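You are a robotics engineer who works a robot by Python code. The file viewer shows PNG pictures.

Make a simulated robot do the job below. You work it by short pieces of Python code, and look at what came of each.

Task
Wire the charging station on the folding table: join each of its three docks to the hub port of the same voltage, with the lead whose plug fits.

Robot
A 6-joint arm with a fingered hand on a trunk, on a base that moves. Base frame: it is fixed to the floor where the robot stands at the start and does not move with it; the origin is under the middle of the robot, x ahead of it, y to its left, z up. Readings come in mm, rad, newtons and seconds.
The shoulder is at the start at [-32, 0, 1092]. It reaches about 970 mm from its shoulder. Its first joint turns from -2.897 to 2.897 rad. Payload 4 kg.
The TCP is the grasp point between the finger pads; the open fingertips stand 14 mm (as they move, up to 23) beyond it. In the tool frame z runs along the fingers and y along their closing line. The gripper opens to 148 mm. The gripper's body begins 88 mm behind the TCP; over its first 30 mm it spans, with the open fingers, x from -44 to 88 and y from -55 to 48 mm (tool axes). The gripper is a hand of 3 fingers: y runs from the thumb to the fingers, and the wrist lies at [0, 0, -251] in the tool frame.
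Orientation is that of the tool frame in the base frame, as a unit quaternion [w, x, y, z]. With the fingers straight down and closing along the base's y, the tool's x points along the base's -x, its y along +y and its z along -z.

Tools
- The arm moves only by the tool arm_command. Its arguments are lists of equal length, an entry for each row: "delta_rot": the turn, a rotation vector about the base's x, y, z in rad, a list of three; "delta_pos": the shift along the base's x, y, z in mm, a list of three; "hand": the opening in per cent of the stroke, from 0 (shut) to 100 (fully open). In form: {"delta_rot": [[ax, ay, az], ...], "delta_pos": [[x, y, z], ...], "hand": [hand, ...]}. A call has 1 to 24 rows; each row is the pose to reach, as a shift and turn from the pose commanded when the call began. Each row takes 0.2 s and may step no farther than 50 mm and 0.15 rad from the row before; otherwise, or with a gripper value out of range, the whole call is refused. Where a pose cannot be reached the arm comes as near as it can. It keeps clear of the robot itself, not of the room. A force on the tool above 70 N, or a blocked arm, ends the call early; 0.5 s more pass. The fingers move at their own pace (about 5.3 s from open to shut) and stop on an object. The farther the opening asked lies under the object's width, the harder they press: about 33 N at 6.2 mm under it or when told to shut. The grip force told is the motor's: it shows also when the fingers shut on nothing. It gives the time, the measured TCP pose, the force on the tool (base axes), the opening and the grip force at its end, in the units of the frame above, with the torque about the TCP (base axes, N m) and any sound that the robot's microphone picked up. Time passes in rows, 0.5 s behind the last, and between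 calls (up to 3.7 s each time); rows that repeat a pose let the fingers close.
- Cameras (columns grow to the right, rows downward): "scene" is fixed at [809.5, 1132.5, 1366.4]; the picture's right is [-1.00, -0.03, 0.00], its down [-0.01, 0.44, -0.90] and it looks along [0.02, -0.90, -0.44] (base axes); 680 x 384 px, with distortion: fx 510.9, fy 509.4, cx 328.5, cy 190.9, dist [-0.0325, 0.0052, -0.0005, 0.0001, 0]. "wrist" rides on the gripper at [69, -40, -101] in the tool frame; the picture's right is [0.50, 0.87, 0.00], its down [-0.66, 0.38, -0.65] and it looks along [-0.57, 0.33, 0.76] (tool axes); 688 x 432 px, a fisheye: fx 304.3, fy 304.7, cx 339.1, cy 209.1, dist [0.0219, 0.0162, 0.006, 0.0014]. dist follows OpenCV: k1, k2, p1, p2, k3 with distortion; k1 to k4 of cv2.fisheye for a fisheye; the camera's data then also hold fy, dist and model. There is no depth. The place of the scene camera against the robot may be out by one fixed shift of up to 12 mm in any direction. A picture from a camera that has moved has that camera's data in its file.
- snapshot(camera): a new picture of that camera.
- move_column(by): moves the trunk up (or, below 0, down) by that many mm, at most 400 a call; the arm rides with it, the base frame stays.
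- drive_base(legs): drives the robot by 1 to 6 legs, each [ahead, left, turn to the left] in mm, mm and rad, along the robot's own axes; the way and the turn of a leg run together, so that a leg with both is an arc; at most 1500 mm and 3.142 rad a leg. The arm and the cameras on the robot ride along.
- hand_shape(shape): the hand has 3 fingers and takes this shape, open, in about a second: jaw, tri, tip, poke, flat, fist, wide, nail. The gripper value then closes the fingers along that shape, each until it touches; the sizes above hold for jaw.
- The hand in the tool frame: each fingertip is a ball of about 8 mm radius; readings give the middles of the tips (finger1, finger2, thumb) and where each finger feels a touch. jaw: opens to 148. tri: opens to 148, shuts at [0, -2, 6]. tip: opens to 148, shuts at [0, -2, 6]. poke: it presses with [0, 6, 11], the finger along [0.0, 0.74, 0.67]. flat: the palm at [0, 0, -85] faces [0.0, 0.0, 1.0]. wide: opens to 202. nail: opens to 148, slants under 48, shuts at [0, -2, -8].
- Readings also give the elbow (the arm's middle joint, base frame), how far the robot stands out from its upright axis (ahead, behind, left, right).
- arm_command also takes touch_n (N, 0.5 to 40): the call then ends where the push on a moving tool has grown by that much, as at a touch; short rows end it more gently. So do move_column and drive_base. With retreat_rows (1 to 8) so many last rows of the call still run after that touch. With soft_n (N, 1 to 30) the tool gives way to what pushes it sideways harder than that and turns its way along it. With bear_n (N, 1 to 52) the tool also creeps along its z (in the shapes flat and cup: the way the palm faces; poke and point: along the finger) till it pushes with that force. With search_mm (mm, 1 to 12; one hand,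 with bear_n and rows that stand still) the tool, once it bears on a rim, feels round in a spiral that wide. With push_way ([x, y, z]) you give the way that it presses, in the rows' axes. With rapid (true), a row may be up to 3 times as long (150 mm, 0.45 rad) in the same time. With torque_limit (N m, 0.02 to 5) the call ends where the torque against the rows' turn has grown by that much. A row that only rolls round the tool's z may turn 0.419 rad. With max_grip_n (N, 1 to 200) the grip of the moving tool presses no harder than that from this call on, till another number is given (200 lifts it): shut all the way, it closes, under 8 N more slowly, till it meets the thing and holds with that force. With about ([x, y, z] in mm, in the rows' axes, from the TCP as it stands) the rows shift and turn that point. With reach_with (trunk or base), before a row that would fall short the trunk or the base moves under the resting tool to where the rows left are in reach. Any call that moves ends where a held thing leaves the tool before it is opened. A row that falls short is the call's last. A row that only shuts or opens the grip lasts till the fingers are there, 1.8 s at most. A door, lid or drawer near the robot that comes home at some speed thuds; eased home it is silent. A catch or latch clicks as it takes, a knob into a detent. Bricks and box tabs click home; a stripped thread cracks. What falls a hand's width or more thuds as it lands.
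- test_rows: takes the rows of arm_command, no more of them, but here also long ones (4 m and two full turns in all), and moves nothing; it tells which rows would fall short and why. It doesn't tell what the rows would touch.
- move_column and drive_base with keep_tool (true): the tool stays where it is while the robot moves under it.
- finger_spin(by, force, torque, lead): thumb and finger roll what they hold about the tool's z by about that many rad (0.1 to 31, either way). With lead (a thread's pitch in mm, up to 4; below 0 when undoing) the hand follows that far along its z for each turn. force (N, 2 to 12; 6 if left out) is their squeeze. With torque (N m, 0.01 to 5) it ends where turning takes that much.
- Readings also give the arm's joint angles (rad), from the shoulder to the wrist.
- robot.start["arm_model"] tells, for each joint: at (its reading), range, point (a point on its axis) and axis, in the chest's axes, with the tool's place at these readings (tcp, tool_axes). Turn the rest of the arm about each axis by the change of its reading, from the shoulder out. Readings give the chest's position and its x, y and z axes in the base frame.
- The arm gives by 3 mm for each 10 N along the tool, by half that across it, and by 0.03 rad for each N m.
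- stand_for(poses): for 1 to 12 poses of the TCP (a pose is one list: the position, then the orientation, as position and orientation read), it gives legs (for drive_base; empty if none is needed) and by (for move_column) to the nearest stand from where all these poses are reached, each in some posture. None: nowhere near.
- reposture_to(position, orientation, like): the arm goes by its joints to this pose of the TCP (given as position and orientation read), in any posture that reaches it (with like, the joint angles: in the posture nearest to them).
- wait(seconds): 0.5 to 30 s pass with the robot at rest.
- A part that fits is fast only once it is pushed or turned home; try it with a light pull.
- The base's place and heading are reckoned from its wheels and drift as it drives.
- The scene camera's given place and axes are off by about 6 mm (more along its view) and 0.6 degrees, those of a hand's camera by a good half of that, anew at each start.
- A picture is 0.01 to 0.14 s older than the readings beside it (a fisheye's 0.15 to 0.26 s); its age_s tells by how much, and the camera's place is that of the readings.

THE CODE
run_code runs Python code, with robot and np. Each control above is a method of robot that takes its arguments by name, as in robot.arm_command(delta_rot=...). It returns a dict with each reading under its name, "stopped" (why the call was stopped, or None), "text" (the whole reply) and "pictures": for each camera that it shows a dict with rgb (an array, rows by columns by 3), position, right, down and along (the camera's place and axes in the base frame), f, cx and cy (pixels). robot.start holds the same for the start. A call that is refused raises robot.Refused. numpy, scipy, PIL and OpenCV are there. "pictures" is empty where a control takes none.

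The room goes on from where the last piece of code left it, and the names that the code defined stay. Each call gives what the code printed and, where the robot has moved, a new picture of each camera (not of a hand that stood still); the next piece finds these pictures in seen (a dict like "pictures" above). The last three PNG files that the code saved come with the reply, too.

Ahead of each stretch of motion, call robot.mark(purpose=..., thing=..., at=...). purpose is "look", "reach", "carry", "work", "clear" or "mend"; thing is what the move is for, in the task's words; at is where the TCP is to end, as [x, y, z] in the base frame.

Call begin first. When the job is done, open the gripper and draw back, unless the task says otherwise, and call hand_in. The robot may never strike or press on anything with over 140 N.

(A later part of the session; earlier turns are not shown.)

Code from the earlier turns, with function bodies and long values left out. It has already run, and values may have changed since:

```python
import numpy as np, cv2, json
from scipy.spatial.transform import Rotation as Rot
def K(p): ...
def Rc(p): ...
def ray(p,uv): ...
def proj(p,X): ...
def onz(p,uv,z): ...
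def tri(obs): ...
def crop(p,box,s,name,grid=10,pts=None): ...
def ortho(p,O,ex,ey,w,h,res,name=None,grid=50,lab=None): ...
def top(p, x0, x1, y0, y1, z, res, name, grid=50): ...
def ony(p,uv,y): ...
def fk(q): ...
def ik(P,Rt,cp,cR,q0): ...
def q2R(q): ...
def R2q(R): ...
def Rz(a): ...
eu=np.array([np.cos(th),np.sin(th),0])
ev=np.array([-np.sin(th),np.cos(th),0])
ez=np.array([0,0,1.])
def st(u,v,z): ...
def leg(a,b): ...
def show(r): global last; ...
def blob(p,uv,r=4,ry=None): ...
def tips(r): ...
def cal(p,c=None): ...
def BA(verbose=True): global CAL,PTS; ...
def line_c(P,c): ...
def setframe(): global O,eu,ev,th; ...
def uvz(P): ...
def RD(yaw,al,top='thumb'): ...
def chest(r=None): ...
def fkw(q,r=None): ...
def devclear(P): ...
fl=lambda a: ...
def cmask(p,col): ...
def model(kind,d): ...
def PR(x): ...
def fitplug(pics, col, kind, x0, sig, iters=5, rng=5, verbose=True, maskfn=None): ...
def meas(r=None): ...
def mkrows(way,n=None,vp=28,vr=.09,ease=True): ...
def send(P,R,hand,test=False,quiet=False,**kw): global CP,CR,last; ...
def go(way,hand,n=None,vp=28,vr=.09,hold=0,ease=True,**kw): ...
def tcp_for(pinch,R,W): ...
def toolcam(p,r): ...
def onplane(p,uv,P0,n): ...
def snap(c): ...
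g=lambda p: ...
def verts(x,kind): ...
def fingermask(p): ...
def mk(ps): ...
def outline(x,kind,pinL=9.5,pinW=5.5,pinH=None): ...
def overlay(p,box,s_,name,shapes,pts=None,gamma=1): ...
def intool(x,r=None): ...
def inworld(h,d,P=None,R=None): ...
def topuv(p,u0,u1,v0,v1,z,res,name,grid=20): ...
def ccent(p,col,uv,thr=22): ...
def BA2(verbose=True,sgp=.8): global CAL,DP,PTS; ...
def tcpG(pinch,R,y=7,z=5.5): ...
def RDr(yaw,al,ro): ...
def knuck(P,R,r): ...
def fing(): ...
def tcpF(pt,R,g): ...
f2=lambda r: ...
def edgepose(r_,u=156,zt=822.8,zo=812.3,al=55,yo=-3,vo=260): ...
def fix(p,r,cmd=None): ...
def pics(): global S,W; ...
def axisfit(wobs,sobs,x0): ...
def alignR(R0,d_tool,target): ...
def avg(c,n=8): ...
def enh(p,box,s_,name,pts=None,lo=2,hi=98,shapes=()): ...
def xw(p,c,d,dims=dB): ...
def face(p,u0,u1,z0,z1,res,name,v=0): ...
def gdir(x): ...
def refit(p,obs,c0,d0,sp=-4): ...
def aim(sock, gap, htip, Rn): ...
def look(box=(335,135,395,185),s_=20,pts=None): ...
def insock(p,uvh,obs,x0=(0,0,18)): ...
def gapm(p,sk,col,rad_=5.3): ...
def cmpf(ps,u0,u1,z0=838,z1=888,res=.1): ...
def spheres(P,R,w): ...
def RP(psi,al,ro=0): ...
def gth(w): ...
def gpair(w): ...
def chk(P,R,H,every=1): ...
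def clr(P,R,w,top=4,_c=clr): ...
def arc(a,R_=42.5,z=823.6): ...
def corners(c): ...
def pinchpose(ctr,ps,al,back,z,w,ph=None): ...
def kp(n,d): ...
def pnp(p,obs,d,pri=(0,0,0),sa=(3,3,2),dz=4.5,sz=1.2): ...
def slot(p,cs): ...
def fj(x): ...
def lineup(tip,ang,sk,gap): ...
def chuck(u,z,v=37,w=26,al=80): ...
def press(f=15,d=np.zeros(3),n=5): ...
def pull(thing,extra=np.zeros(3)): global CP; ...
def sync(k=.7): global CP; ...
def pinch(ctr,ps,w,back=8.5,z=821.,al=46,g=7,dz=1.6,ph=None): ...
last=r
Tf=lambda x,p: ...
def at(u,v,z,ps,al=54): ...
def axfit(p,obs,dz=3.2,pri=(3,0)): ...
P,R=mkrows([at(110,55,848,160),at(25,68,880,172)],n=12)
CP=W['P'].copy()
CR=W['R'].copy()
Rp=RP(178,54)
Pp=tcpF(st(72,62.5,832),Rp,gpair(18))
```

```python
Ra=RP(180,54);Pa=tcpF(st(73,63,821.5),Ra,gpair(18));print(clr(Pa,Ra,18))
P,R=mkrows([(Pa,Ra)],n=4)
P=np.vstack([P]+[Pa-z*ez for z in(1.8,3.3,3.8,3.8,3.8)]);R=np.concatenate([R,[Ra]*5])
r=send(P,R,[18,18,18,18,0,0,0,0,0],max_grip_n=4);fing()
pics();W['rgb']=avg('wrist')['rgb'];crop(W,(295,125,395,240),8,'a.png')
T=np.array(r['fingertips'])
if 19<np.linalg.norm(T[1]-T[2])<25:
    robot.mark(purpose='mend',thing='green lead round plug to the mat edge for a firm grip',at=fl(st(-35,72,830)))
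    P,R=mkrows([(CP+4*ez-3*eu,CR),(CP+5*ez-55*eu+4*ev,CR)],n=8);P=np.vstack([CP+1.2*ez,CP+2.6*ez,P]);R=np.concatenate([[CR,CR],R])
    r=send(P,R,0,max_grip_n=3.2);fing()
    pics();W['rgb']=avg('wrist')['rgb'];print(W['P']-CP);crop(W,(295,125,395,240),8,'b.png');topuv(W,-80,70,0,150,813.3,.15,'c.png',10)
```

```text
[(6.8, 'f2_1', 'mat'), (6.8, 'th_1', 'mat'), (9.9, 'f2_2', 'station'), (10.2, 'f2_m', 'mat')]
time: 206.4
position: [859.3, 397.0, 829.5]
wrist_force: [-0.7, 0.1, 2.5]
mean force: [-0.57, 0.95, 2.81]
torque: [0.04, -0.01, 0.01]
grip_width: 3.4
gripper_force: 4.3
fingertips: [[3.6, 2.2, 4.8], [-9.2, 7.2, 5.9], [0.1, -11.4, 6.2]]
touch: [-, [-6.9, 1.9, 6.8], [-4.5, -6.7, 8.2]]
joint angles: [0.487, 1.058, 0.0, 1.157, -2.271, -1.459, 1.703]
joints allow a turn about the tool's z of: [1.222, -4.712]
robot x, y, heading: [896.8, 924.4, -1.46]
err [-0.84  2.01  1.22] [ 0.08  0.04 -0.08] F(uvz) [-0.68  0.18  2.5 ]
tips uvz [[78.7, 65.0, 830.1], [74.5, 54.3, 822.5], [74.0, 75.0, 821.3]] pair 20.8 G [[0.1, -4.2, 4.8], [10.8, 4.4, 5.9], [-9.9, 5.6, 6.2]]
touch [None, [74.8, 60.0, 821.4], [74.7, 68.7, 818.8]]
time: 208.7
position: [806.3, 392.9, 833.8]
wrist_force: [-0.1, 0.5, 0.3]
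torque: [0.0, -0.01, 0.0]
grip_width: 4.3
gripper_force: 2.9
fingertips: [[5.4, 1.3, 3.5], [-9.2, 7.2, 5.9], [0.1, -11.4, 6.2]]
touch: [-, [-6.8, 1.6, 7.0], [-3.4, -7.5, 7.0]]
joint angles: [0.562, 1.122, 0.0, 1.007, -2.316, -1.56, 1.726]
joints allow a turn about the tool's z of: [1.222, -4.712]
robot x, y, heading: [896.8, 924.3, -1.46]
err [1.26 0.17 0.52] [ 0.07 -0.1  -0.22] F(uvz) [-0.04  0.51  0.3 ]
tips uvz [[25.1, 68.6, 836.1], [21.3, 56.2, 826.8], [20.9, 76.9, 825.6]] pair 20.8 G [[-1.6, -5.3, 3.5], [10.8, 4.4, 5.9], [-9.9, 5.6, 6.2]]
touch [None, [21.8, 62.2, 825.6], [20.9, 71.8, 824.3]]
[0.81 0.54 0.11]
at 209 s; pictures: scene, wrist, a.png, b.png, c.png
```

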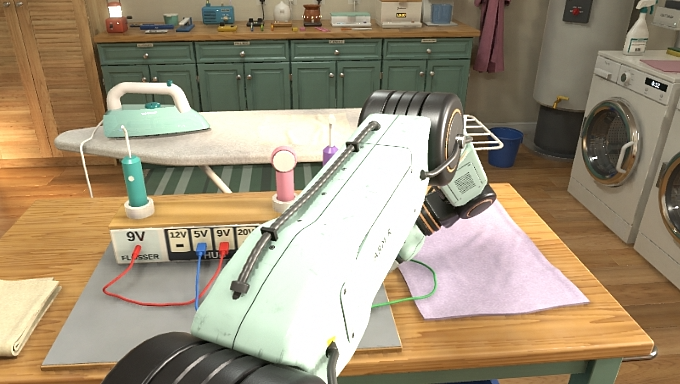

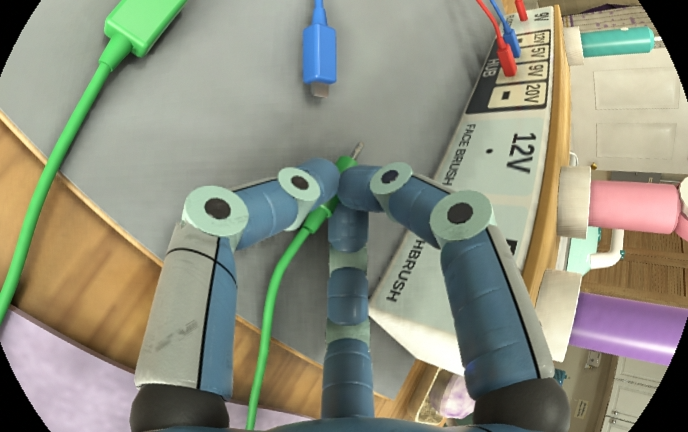

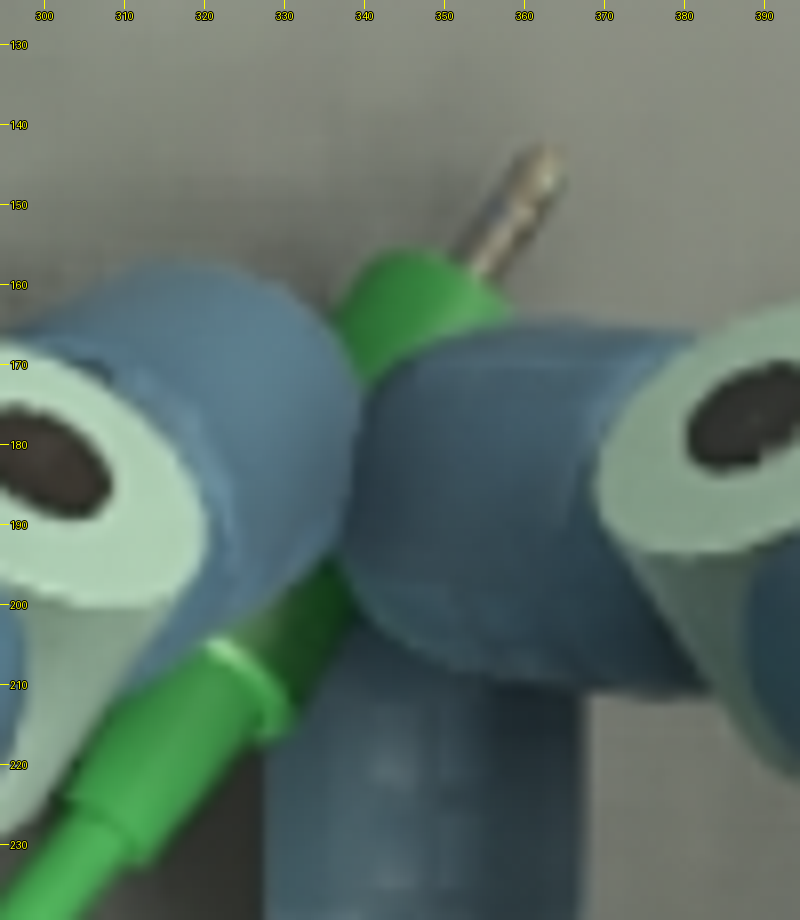

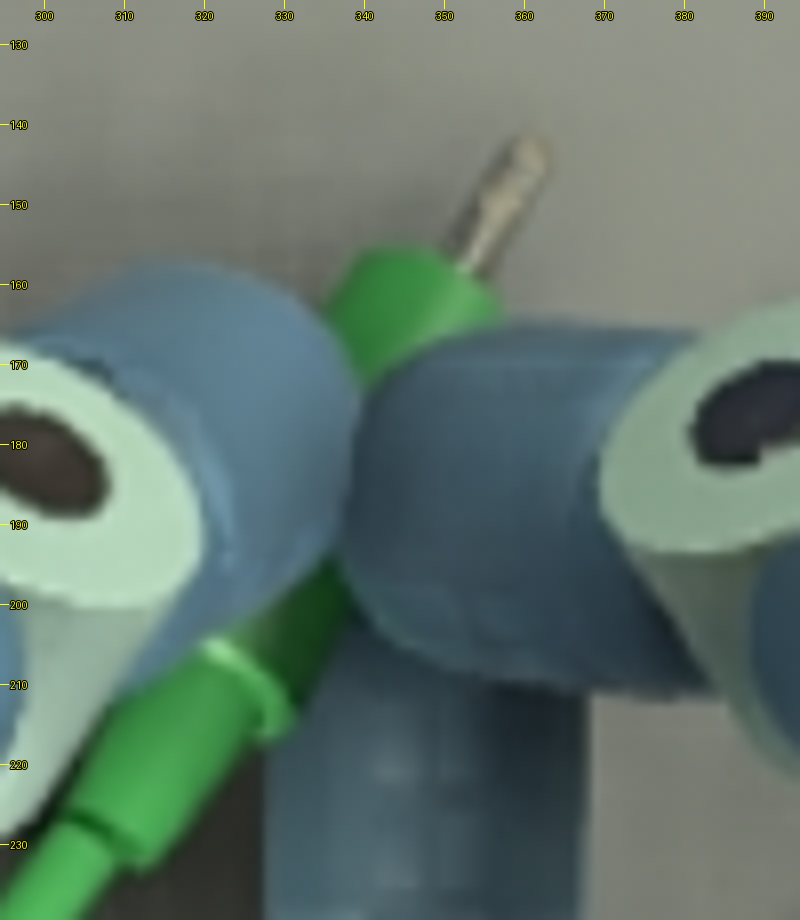

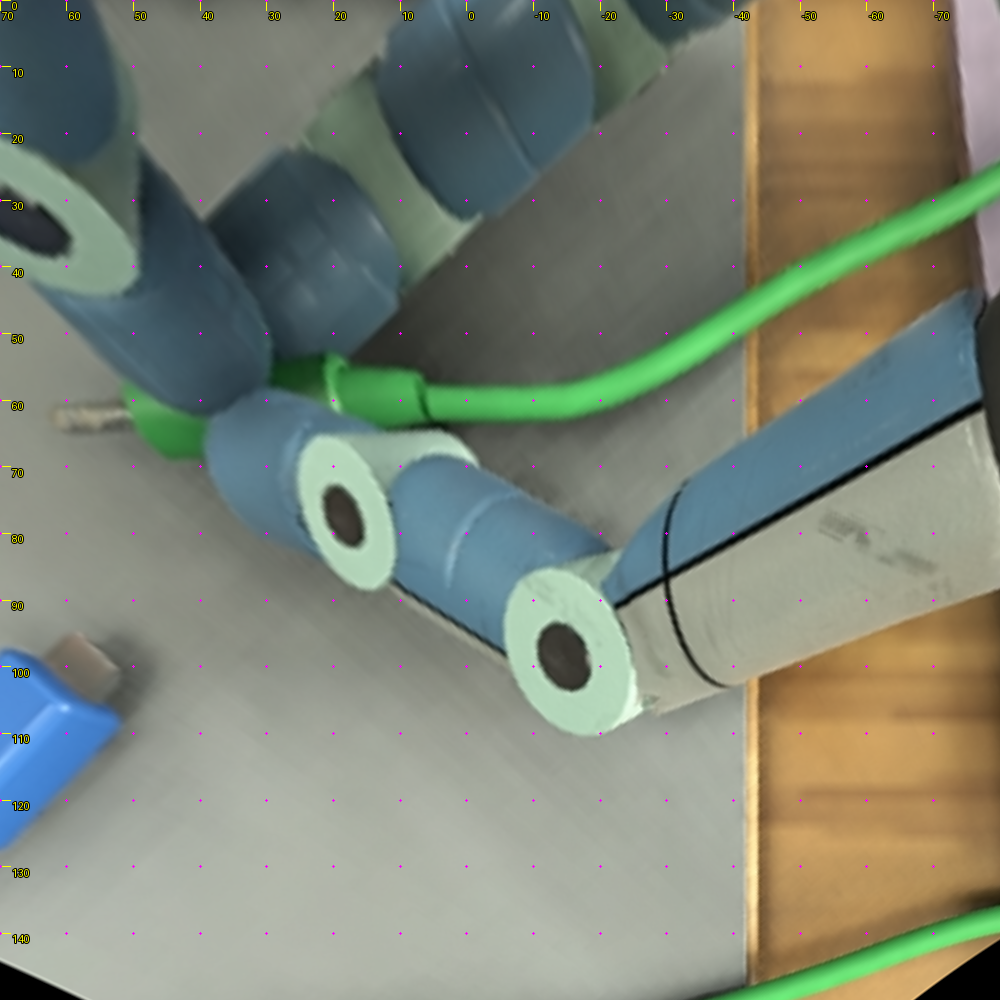

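```python
Pe=CP-61*eu+5*ev
P,R=mkrows([(Pe-11*eu,CR)],n=8);P=np.vstack([P,Pe-8*eu,Pe-3*eu-.5*ez,Pe-1.5*ez,Pe-2.3*ez]);R=np.concatenate([R,[CR]*4]);chk(P,R,5,4)
r=send(P,R,0);fing()
pics();W['rgb']=avg('wrist')['rgb'];print(W['P']-CP);crop(W,(280,115,400,260),8,'b.png');topuv(W,-110,20,10,130,813.3,.12,'c.png',10)
```

```text
0 [ 12.  67. 833.] [ 0.57  1.14  0.    0.98 -2.32 -1.57  1.73] 0.0 [(10.6, 'f2_1', 'mat'), (10.6, 'th_1', 'mat')]
4 [-29.  70. 833.] [ 0.62  1.22  0.    0.81 -2.34 -1.67  1.76] 0.0 [(10.6, 'f2_1', 'mat'), (10.6, 'th_1', 'mat')]
8 [-51.  72. 833.] [ 0.65  1.27  0.    0.69 -2.35 -1.73  1.79] 0.0 [(10.6, 'f2_1', 'mat'), (10.6, 'th_1', 'mat')]
11 [-43.  72. 831.] [ 0.64  1.25  0.    0.74 -2.35 -1.7   1.78] 0.0 [(8.3, 'f2_1', 'mat'), (8.3, 'th_1', 'mat')]
time: 211.3
position: [744.8, 391.9, 830.4]
wrist_force: [0.3, 0.0, -0.4]
torque: [0.02, -0.04, -0.05]
grip_width: 4.3
gripper_force: 3.4
fingertips: [[4.0, 2.3, 3.9], [-9.2, 7.2, 5.9], [0.1, -11.4, 6.2]]
touch: [-, [-6.7, 1.0, 7.0], [-3.3, -6.9, 6.9]]
joint angles: [0.639, 1.25, 0.0, 0.749, -2.349, -1.702, 1.773]
joints allow a turn about the tool's z of: [1.222, -4.712]
robot x, y, heading: [896.8, 924.3, -1.46]
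err [ 0.94  1.12 -0.58] [ 0.11 -0.06 -0.07] F(uvz) [ 0.3  -0.03 -0.4 ]
tips uvz [[-36.2, 73.0, 831.8], [-39.8, 62.2, 823.4], [-40.3, 82.9, 822.2]] pair 20.8 G [[-0.0, -4.6, 3.9], [10.8, 4.4, 5.9], [-9.9, 5.6, 6.2]]
touch [None, [-39.5, 68.8, 822.0], [-40.2, 77.3, 821.3]]
[ 1.14  1.   -0.97]
at 211 s; pictures: scene, wrist, b.png, c.png
```

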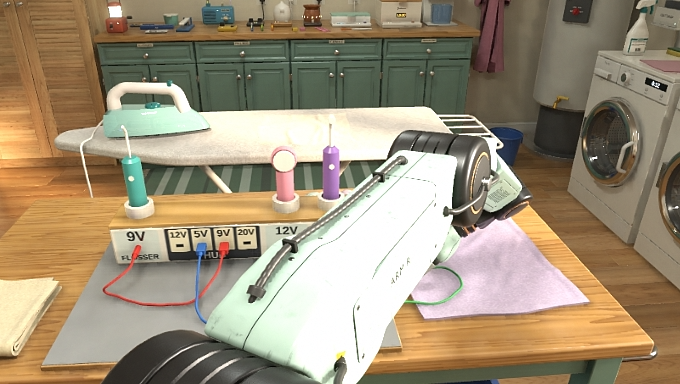

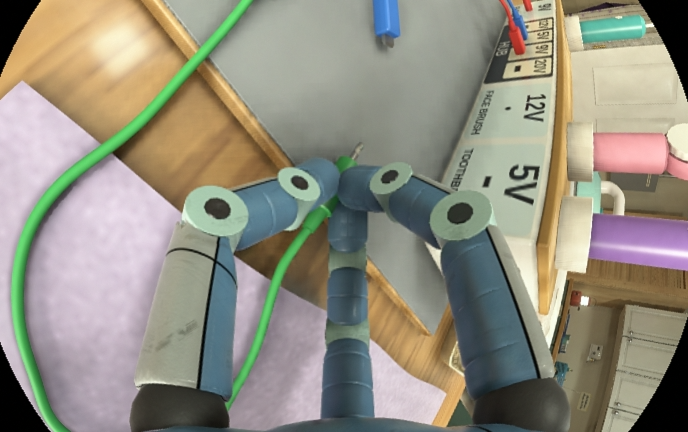

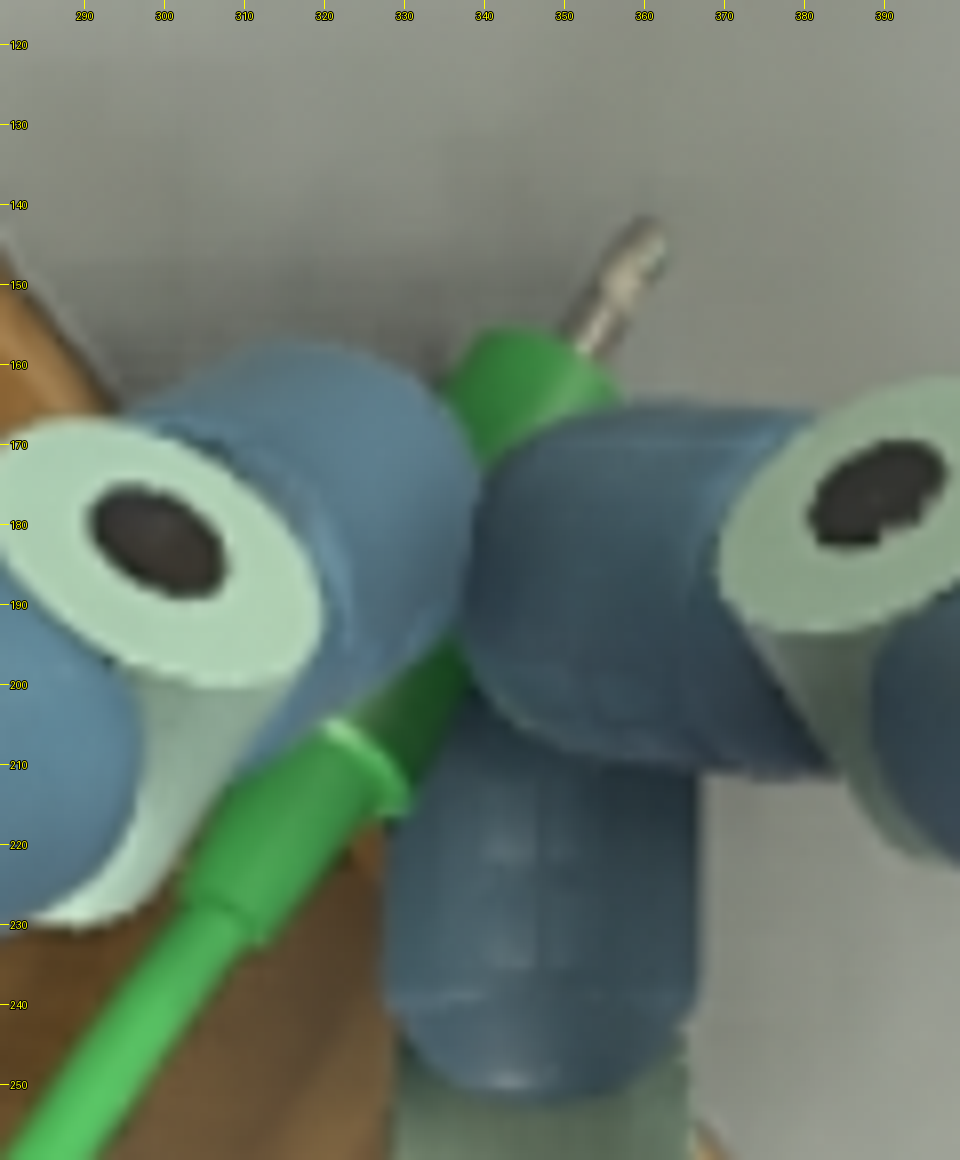

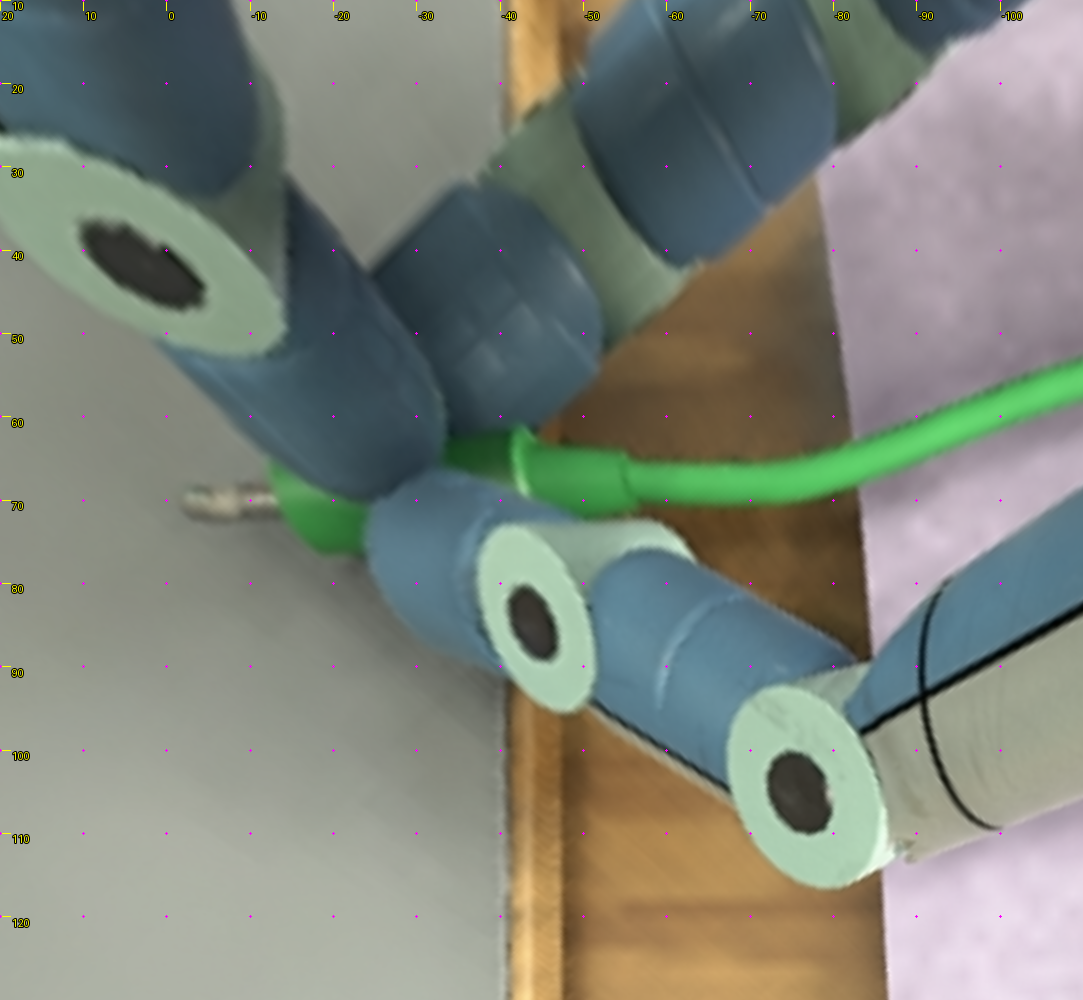

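```python
sync()
Rk=RP(181,63);Pk=tcpF(st(-52,71.7,815),Rk,[0,5.1,6.3])
Pd=CP-1.2*ez
P,R=mkrows([(tcpF(st(-52,71.7,821),RP(180.5,57),[0,5.1,6.3]),RP(180.5,57)),(Pk,Rk)],n=5);chk(P,R,16,4)
r=send(np.array([Pd,Pd,Pd]),np.array([CR]*3),[0,17,17]);fing()
pics();W['rgb']=avg('wrist')['rgb'];print(W['P']-CP);crop(W,(280,115,400,260),8,'b.png');topuv(W,-90,20,30,110,818.3,.1,'c.png',10)
```

```text
0 [-48.  72. 829.] [ 0.65  1.3  -0.    0.66 -2.34 -1.75  1.79] 0.0 [(4.1, 'f2_1', 'mat'), (4.1, 'th_1', 'mat')]
4 [-55.  72. 822.] [ 0.67  1.56  0.    0.21 -2.2  -1.98  1.95] 4.7 [(-5.4, 'f2_1', 'mat'), (-5.4, 'th_1', 'mat')]
time: 213.0
position: [743.9, 391.4, 830.2]
wrist_force: [0.8, 0.4, 0.8]
mean force: [1.11, -0.27, 2.4]
torque: [0.05, -0.01, -0.02]
grip_width: 19.6
gripper_force: 3.0
fingertips: [[9.5, 6.4, 4.6], [-11.0, 6.8, 3.6], [-0.2, -15.2, 3.8]]
touch: [-, -, [-5.4, -15.8, 12.9]]
joint angles: [0.639, 1.251, 0.0, 0.747, -2.349, -1.702, 1.773]
joints allow a turn about the tool's z of: [1.222, -4.712]
robot x, y, heading: [896.8, 924.4, -1.46]
err [-0.76 -0.08  1.1 ] [ 0.11 -0.06 -0.07] F(uvz) [0.84 0.31 0.8 ]
tips uvz [[-32.6, 71.8, 836.8], [-43.7, 61.2, 823.1], [-44.5, 85.7, 821.7]] pair 24.5 G [[0.8, -11.4, 4.6], [11.4, 6.1, 3.6], [-13.1, 7.8, 3.8]]
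touch [None, None, [-39.9, 83.6, 812.5]]
[ 0.3  -0.03  0.8 ]
at 213 s; pictures: scene, wrist, b.png, c.png
```

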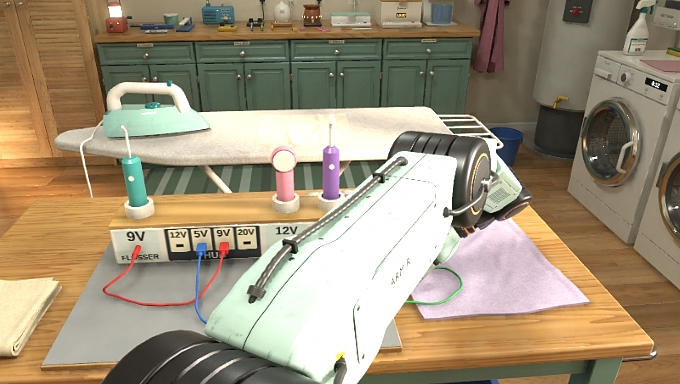

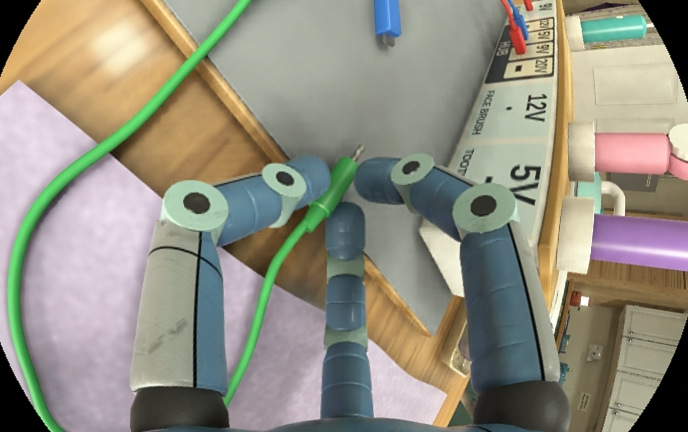

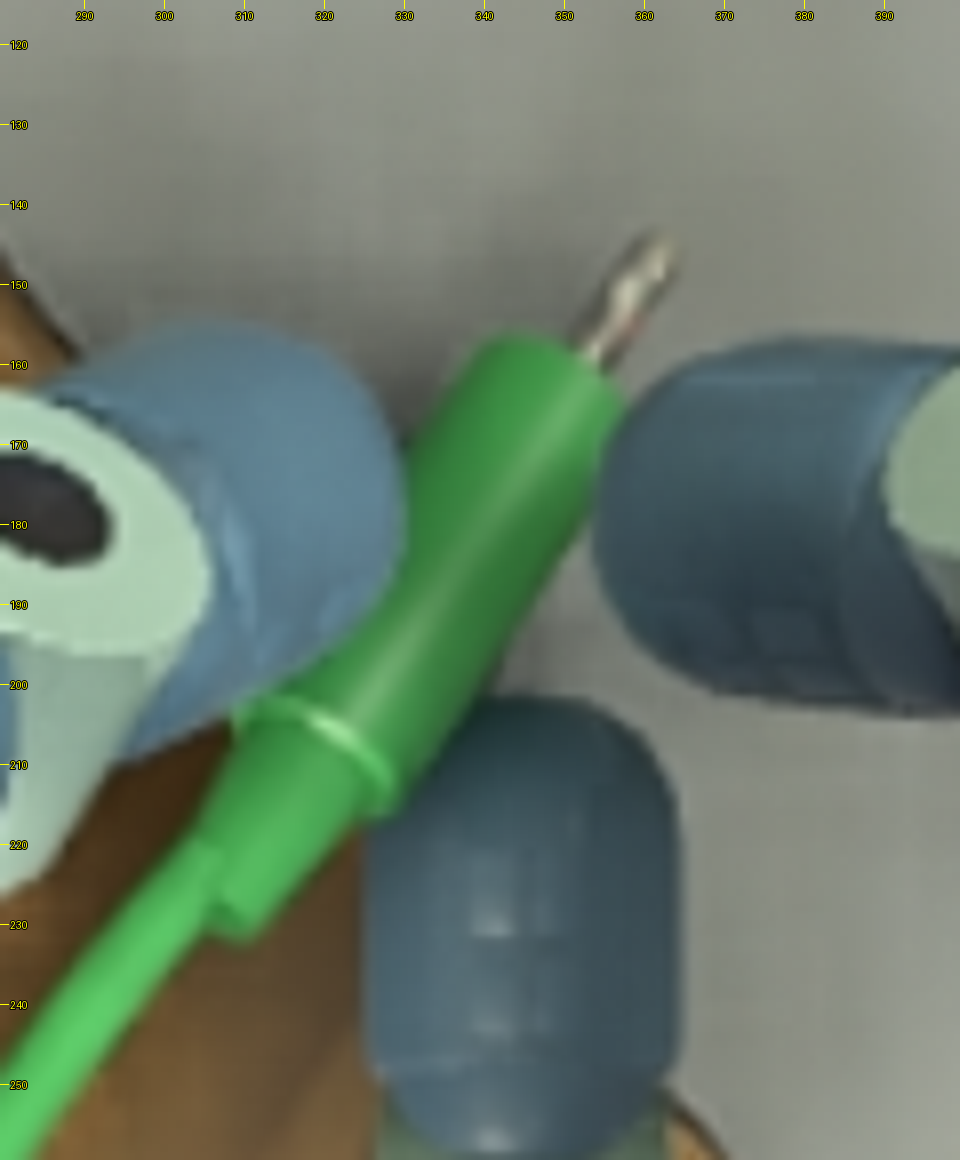

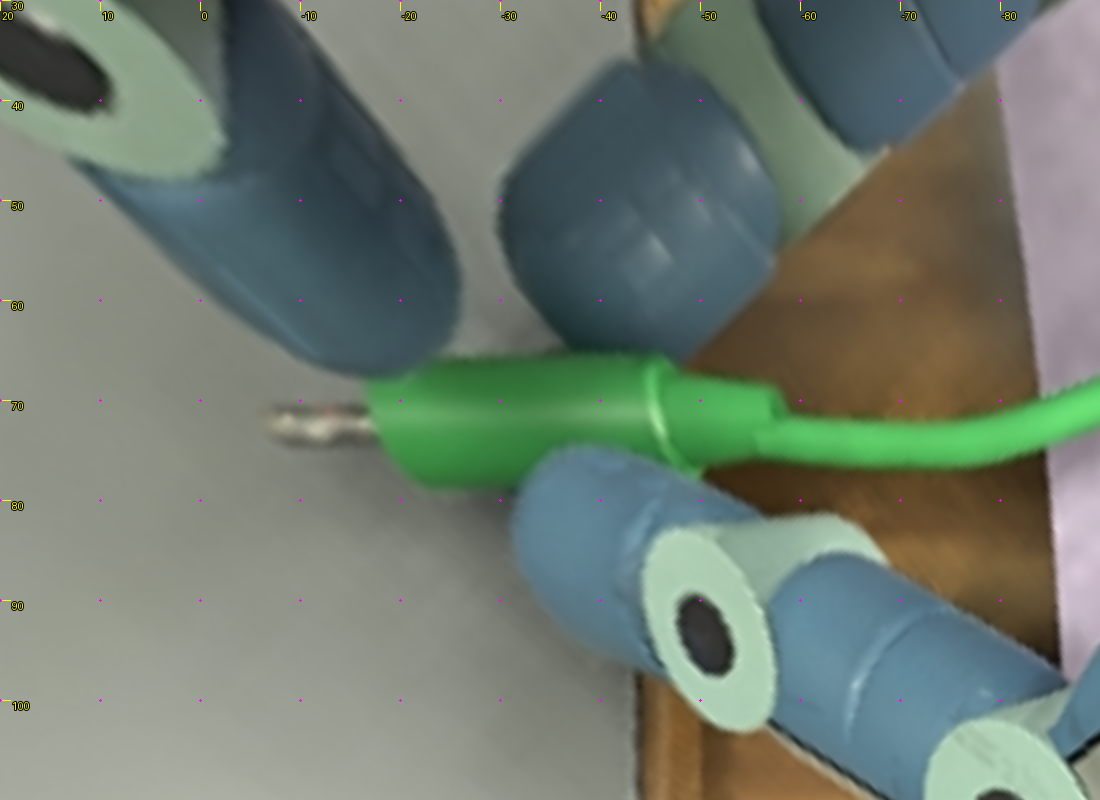

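```python
q0=np.array(last['joint angles'])
for ps,al in ((180,57),(177,59),(174,60),(172,62)):
    Rk=RP(ps,al);Pk=tcpF(st(-53.5,71.7,815),Rk,[0,5.1,6.3]);q,e=ik(Pk,Rk,*chest(),q0);print(ps,al,q.round(2),round(e,1))
Rk=RP(175,59.5);Pk=tcpF(st(-53.5,71.7,815),Rk,[0,5.1,6.3])
Rm=RP(178,56)
P,R=mkrows([(tcpF(st(-52.5,71.7,823),Rm,[0,5.1,6.3]),Rm),(Pk,Rk)],n=6)
robot.mark(purpose='reach',thing='green lead round plug, by its strain relief',at=fl(Pk))
r=send(P,R,23,touch_n=5);fing()
pics();W['rgb']=avg('wrist')['rgb'];print(W['P']-CP);crop(W,(280,115,400,260),8,'b.png');topuv(W,-90,20,30,110,818.3,.1,'c.png',10)
```

```text
180 57 [ 0.66  1.38 -0.    0.53 -2.31 -1.81  1.83] 0.0
177 59 [ 0.67  1.36  0.    0.6  -2.27 -1.78  1.83] 0.0
174 60 [ 0.68  1.32 -0.    0.69 -2.24 -1.74  1.81] 0.0
172 62 [ 0.69  1.33  0.    0.72 -2.2  -1.73  1.81] 0.0
time: 214.6
position: [730.1, 388.8, 821.8]
wrist_force: [0.7, -0.3, 0.5]
torque: [0.03, -0.02, 0.0]
grip_width: 22.4
gripper_force: 0.0
fingertips: [[16.9, 9.6, 6.2], [-15.7, 9.0, 5.5], [-0.4, -19.3, 5.8]]
joint angles: [0.681, 1.333, 0.0, 0.66, -2.253, -1.751, 1.815]
joints allow a turn about the tool's z of: [1.047, -4.712]
robot x, y, heading: [896.8, 924.3, -1.46]
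err [-0.63 -0.43 -0.79] [0.07 0.15 0.06] F(uvz) [ 0.66 -0.38  0.5 ]
tips uvz [[-41.8, 70.4, 835.4], [-58.3, 56.0, 811.1], [-55.7, 88.1, 810.3]] pair 32.2 G [[-0.1, -19.4, 6.2], [15.6, 9.1, 5.5], [-16.5, 10.0, 5.8]]
[-0.46 -0.42 -0.65]
at 215 s; pictures: scene, wrist, b.png, c.png
```

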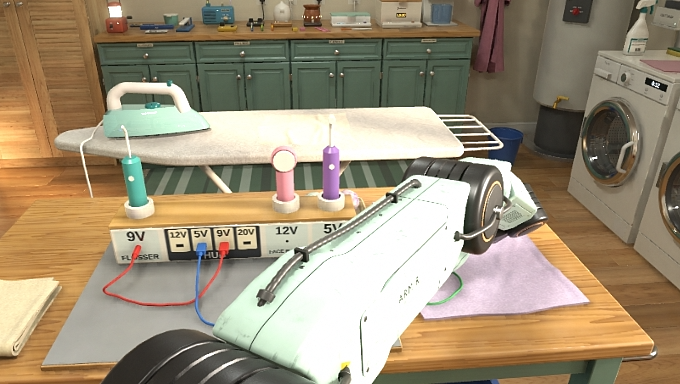

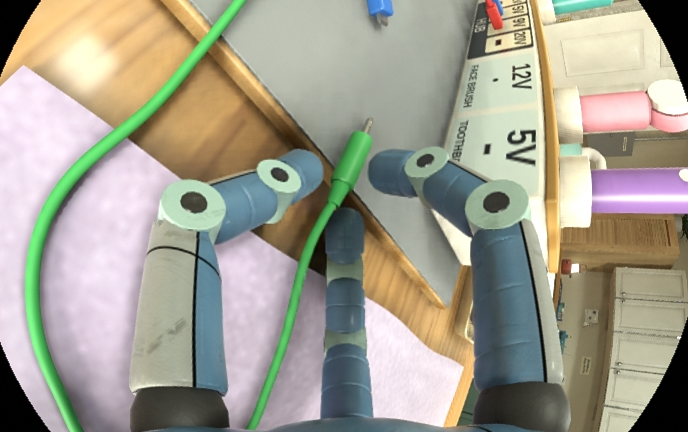

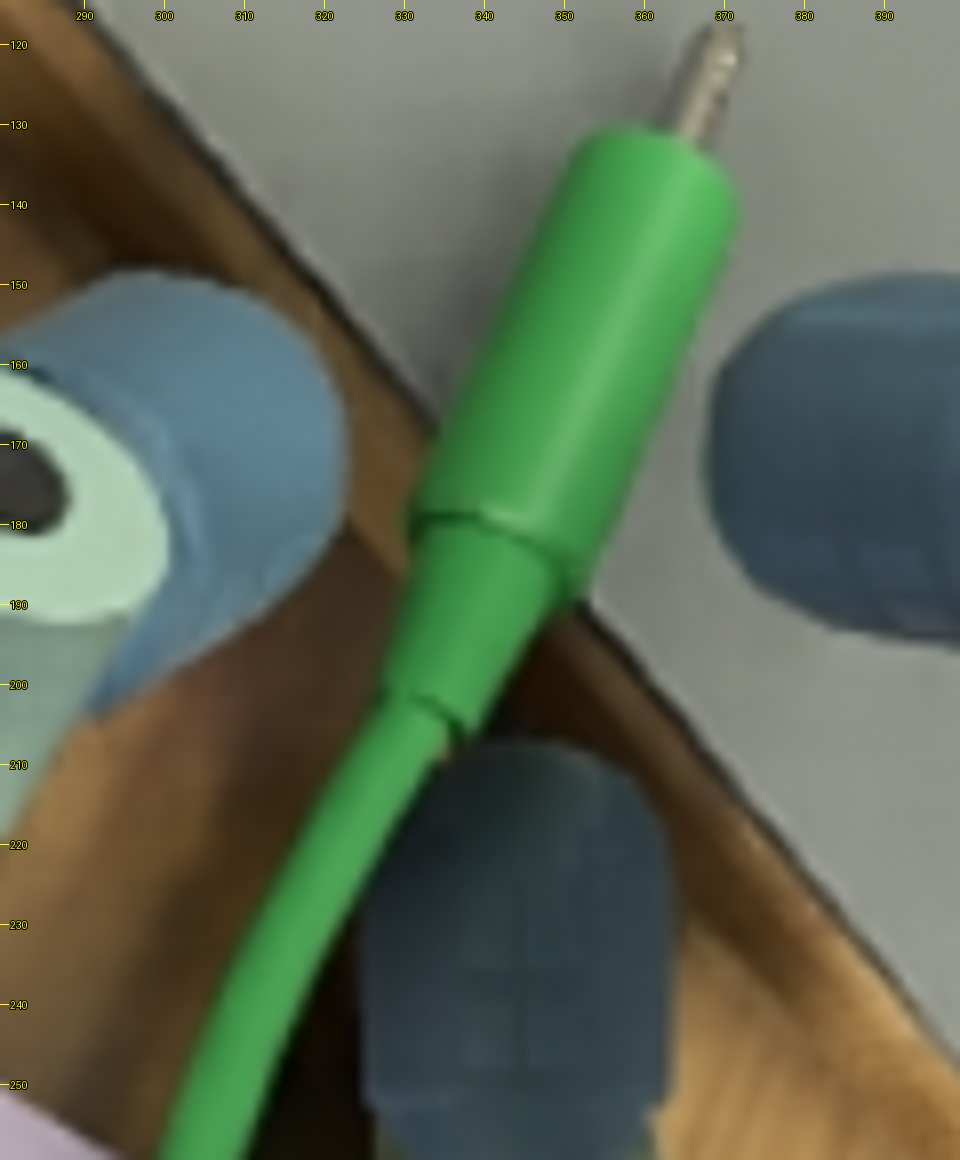

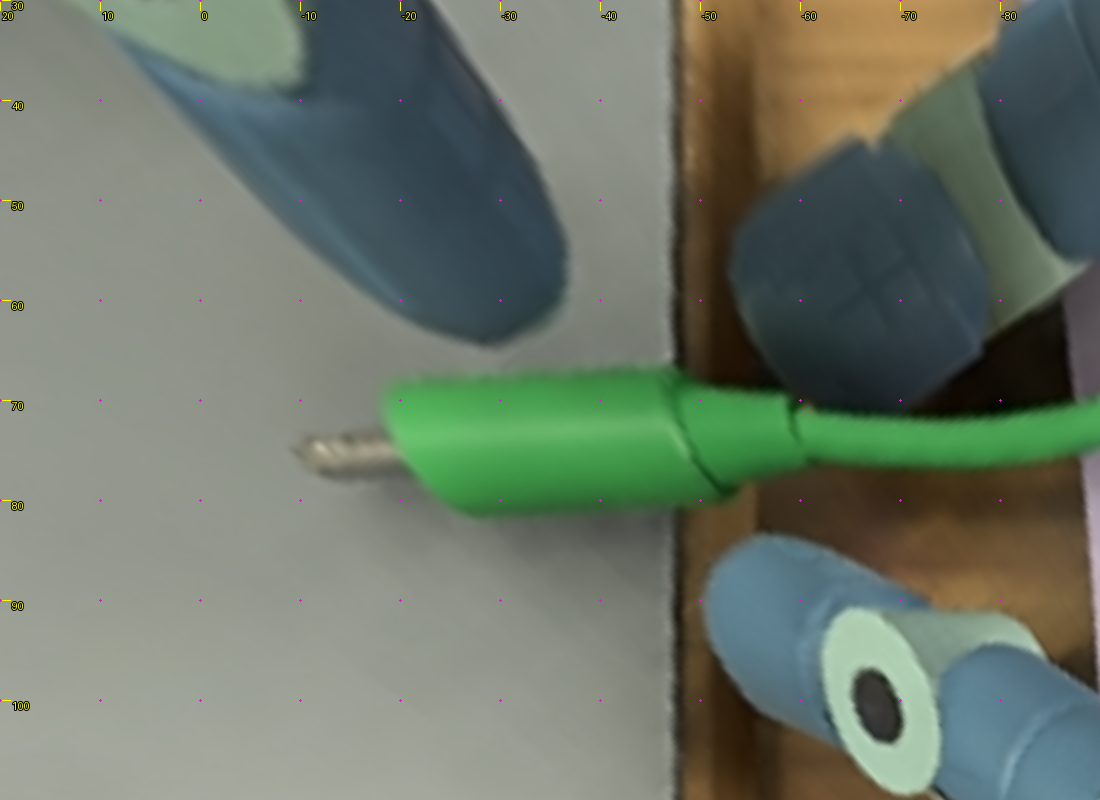

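```python
r=send(np.array([CP+.7*eu]*4),np.array([CR]*4),0,max_grip_n=6);fing()
pics();W['rgb']=avg('wrist')['rgb'];crop(W,(280,105,400,250),7,'a.png')
if sum(t is not None for t in r.get('touch') or [])==3:
    robot.mark(purpose='carry',thing='green lead round plug to the 12V face brush dock',at=fl(st(130,60,856)))
    r=go([(CP+25*ez+5*eu,RP(172,61))],0,n=6);fing()
    pics();W['rgb']=avg('wrist')['rgb'];crop(W,(280,105,400,250),7,'b.png')
```

```text
time: 216.4
position: [730.6, 389.2, 822.3]
wrist_force: [0.2, 0.1, 0.8]
mean force: [-0.01, -0.07, 0.67]
torque: [0.04, -0.05, -0.01]
grip_width: 1.9
gripper_force: 4.0
fingertips: [[8.1, 5.6, 5.9], [-8.8, 6.3, 6.9], [-0.2, -8.9, 5.7]]
touch: [[5.0, 3.5, 10.9], [-6.6, 2.2, 5.7], [-2.6, -2.6, 6.7]]
joint angles: [0.679, 1.33, 0.0, 0.665, -2.251, -1.751, 1.813]
joints allow a turn about the tool's z of: [1.047, -4.712]
robot x, y, heading: [896.8, 924.3, -1.46]
err [-0.82 -0.11 -0.29] [0.02 0.16 0.16] F(uvz) [0.21 0.08 0.8 ]
tips uvz [[-46.5, 70.3, 827.7], [-53.6, 61.8, 814.9], [-53.3, 79.3, 815.4]] pair 17.5 G [[0.8, -9.8, 5.9], [9.9, 4.5, 6.9], [-7.6, 4.6, 5.7]]
touch [[-44.1, 70.3, 822.0], [-54.4, 66.5, 815.4], [-52.4, 72.5, 815.8]]
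time: 217.9
position: [736.8, 389.8, 847.6]
wrist_force: [0.0, 0.6, -1.1]
torque: [0.0, 0.01, -0.01]
grip_width: 1.9
gripper_force: 4.2
fingertips: [[5.9, 4.3, 3.9], [-9.6, 6.6, 6.8], [0.4, -7.6, 6.4]]
touch: [[2.3, 2.6, 9.4], [-5.5, 2.2, 6.5], [-2.1, -3.0, 6.7]]
joint angles: [0.689, 1.234, 0.0, 0.819, -2.213, -1.71, 1.796]
joints allow a turn about the tool's z of: [1.222, -4.712]
robot x, y, heading: [896.8, 924.3, -1.46]
err [ 0.41 -0.08  0.01] [ 0.09 -0.04  0.04] F(uvz) [ 0.07  0.6  -1.1 ]
tips uvz [[-43.5, 70.1, 852.1], [-48.2, 60.9, 839.9], [-45.4, 78.0, 841.5]] pair 17.4 G [[0.8, -7.3, 3.9], [10.5, 5.0, 6.8], [-6.8, 3.5, 6.4]]
touch [[-40.7, 69.4, 845.9], [-47.0, 66.7, 841.2], [-45.8, 72.8, 841.5]]
at 218 s; pictures: scene, wrist, a.png, b.png
```

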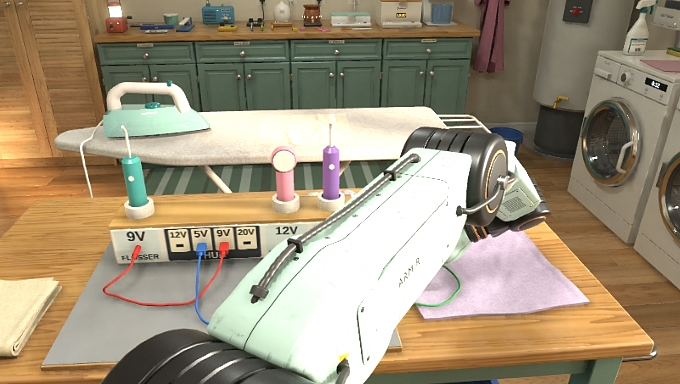

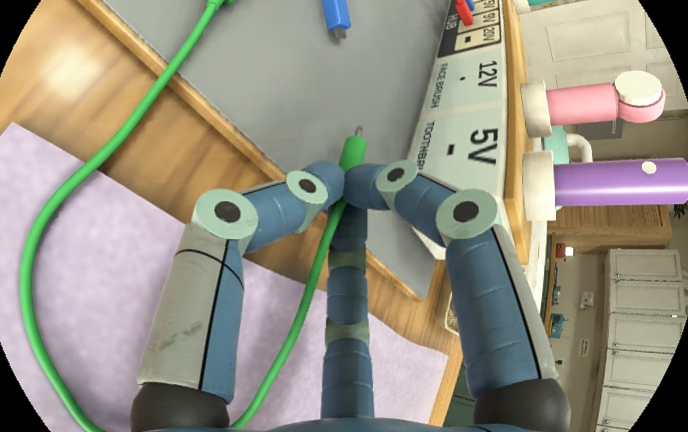

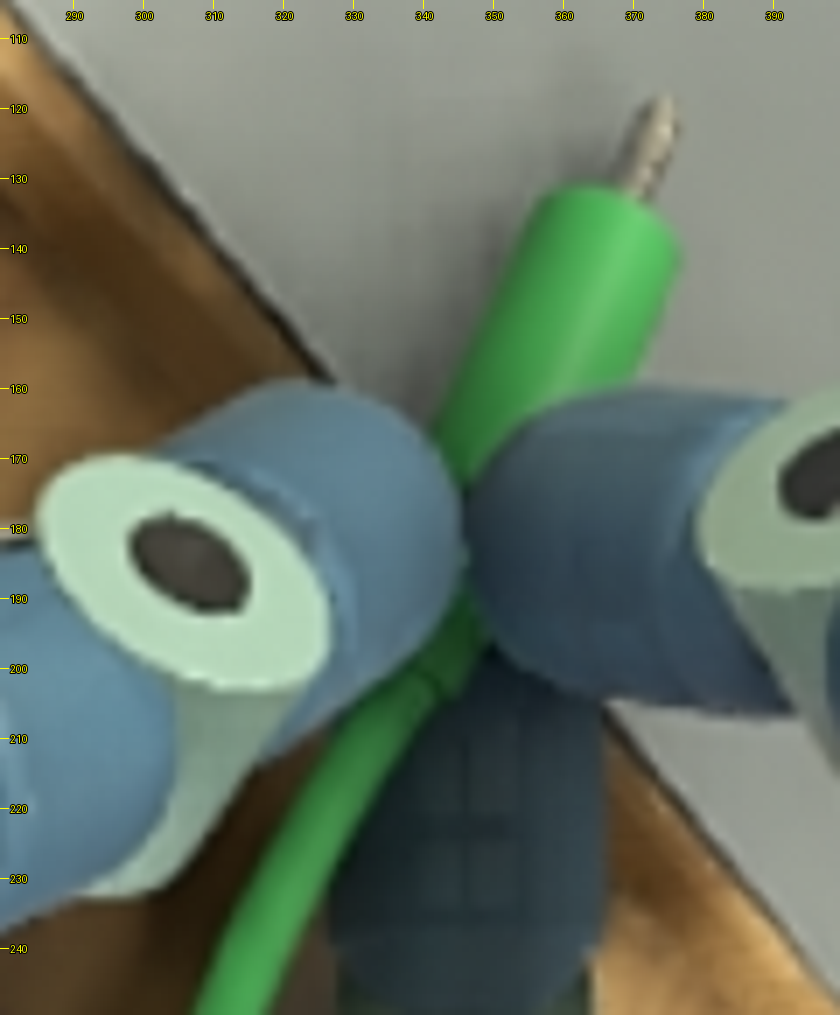

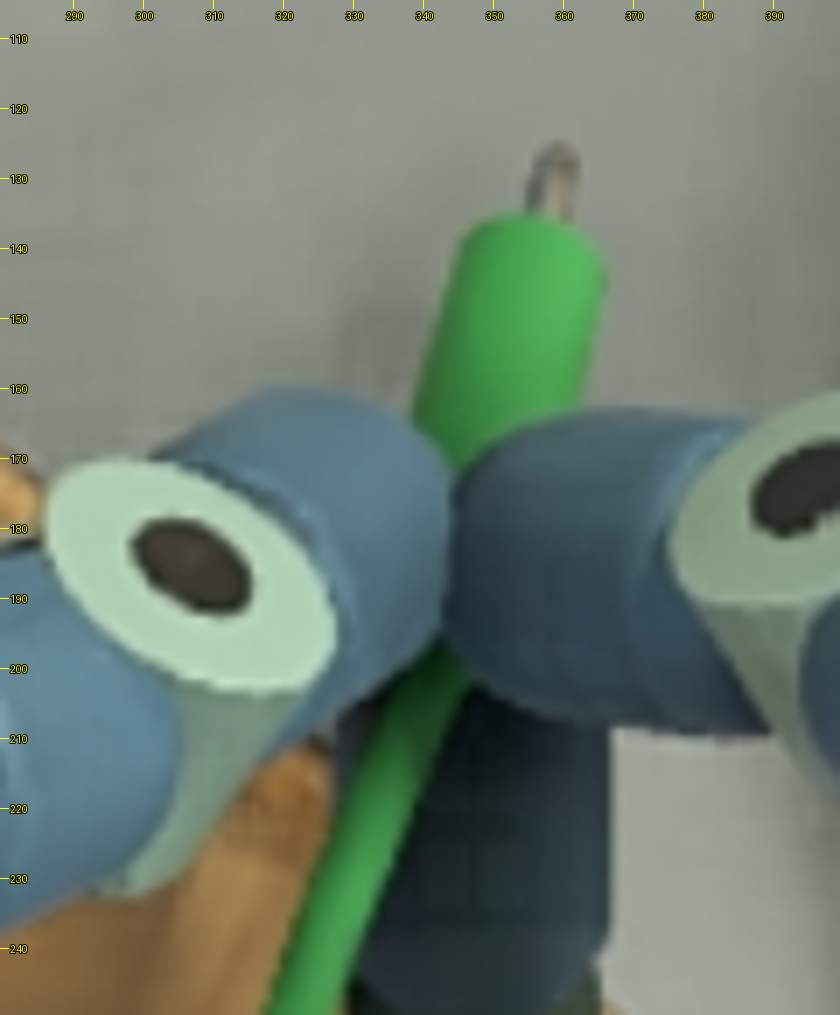

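```python
def atc(u,v,z,ps,al): R=RP(ps,al);return tcpF(st(u,v,z),R,[1.3,.3,5.7]),R
way=[atc(30,76,866,162,62),atc(115,82,868,132,66),atc(138,74,862,106,72),atc(130.5,60,854,88,76)]
P,R=mkrows(way,n=22);chk(P,R,2,3)
r=send(P,R,0,max_grip_n=7);fing()
pics();W['rgb']=avg('wrist',16)['rgb'];print(W['P']-CP);crop(W,(300,90,400,220),8,'a.png');enh(W,(335,100,385,150),20,'b.png');S['rgb']=avg('scene')['rgb']
```

```text
0 [-38.  73. 851.] [ 0.68  1.18  0.    0.94 -2.19 -1.65  1.76] 0.0 [(26.9, 'th_2', 'mat'), (26.9, 'f2_2', 'mat')]
3 [ 12.  78. 865.] [ 0.64  1.    0.    1.31 -2.08 -1.47  1.68] 0.0 [(40.0, 'th_2', 'mat'), (40.0, 'f2_2', 'mat')]
6 [ 56.  81. 870.] [ 0.61  0.86 -0.    1.65 -1.84 -1.29  1.55] 0.0 [(43.3, 'th_2', 'mat'), (43.6, 'f2_2', 'mat')]
9 [ 98.  85. 870.] [ 0.54  0.76 -0.    1.96 -1.47 -1.18  1.36] 0.0 [(42.5, 'th_2', 'mat'), (42.7, 'f2_2', 'mat')]
12 [122.  84. 868.] [ 0.44  0.74 -0.    2.17 -1.03 -1.2   1.16] 0.0 [(37.8, 'th_2', 'mat'), (38.2, 'f2_2', 'mat')]
15 [135.  80. 864.] [ 0.31  0.76 -0.    2.29 -0.62 -1.33  1.05] 0.0 [(31.7, 'th_2', 'mat'), (31.8, 'f2_2', 'mat')]
18 [135.  72. 860.] [ 0.18  0.81  0.    2.32 -0.28 -1.44  1.03] 0.0 [(24.6, 'th_2', 'mat'), (24.9, 'f2_2', 'mat')]
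21 [132.  65. 856.] [ 0.09  0.84 -0.    2.31 -0.05 -1.49  1.05] 0.0 [(19.4, 'f2_2', 'mat'), (19.4, 'th_2', 'mat')]
time: 222.6
position: [918.4, 403.7, 855.7]
wrist_force: [-0.4, 0.3, 0.0]
torque: [-0.01, 0.0, -0.03]
grip_width: 0.0
gripper_force: 4.8
fingertips: [[5.9, 4.3, 3.9], [-8.8, 6.1, 7.0], [0.4, -7.6, 6.4]]
touch: [[0.6, 2.5, 8.3], [-4.5, 1.9, 6.7], [-2.1, -3.1, 7.1]]
joint angles: [0.093, 0.84, 0.0, 2.311, -0.059, -1.494, 1.051]
joints allow a turn about the tool's z of: [1.92, -4.014]
robot x, y, heading: [896.8, 924.3, -1.46]
err [-0.17 -0.38  0.03] [ 0.04  0.07 -0.03] F(uvz) [-0.36  0.34  0.  ]
tips uvz [[130.8, 59.5, 861.8], [121.9, 59.7, 849.6], [138.4, 59.4, 850.8]] pair 16.5 G [[0.8, -7.3, 3.9], [9.7, 4.6, 7.0], [-6.8, 3.5, 6.4]]
touch [[129.6, 56.6, 855.4], [127.7, 59.4, 851.2], [133.2, 58.9, 850.7]]
[-0.67 -0.13 -0.54]
at 223 s; pictures: scene, wrist, a.png, b.png
```

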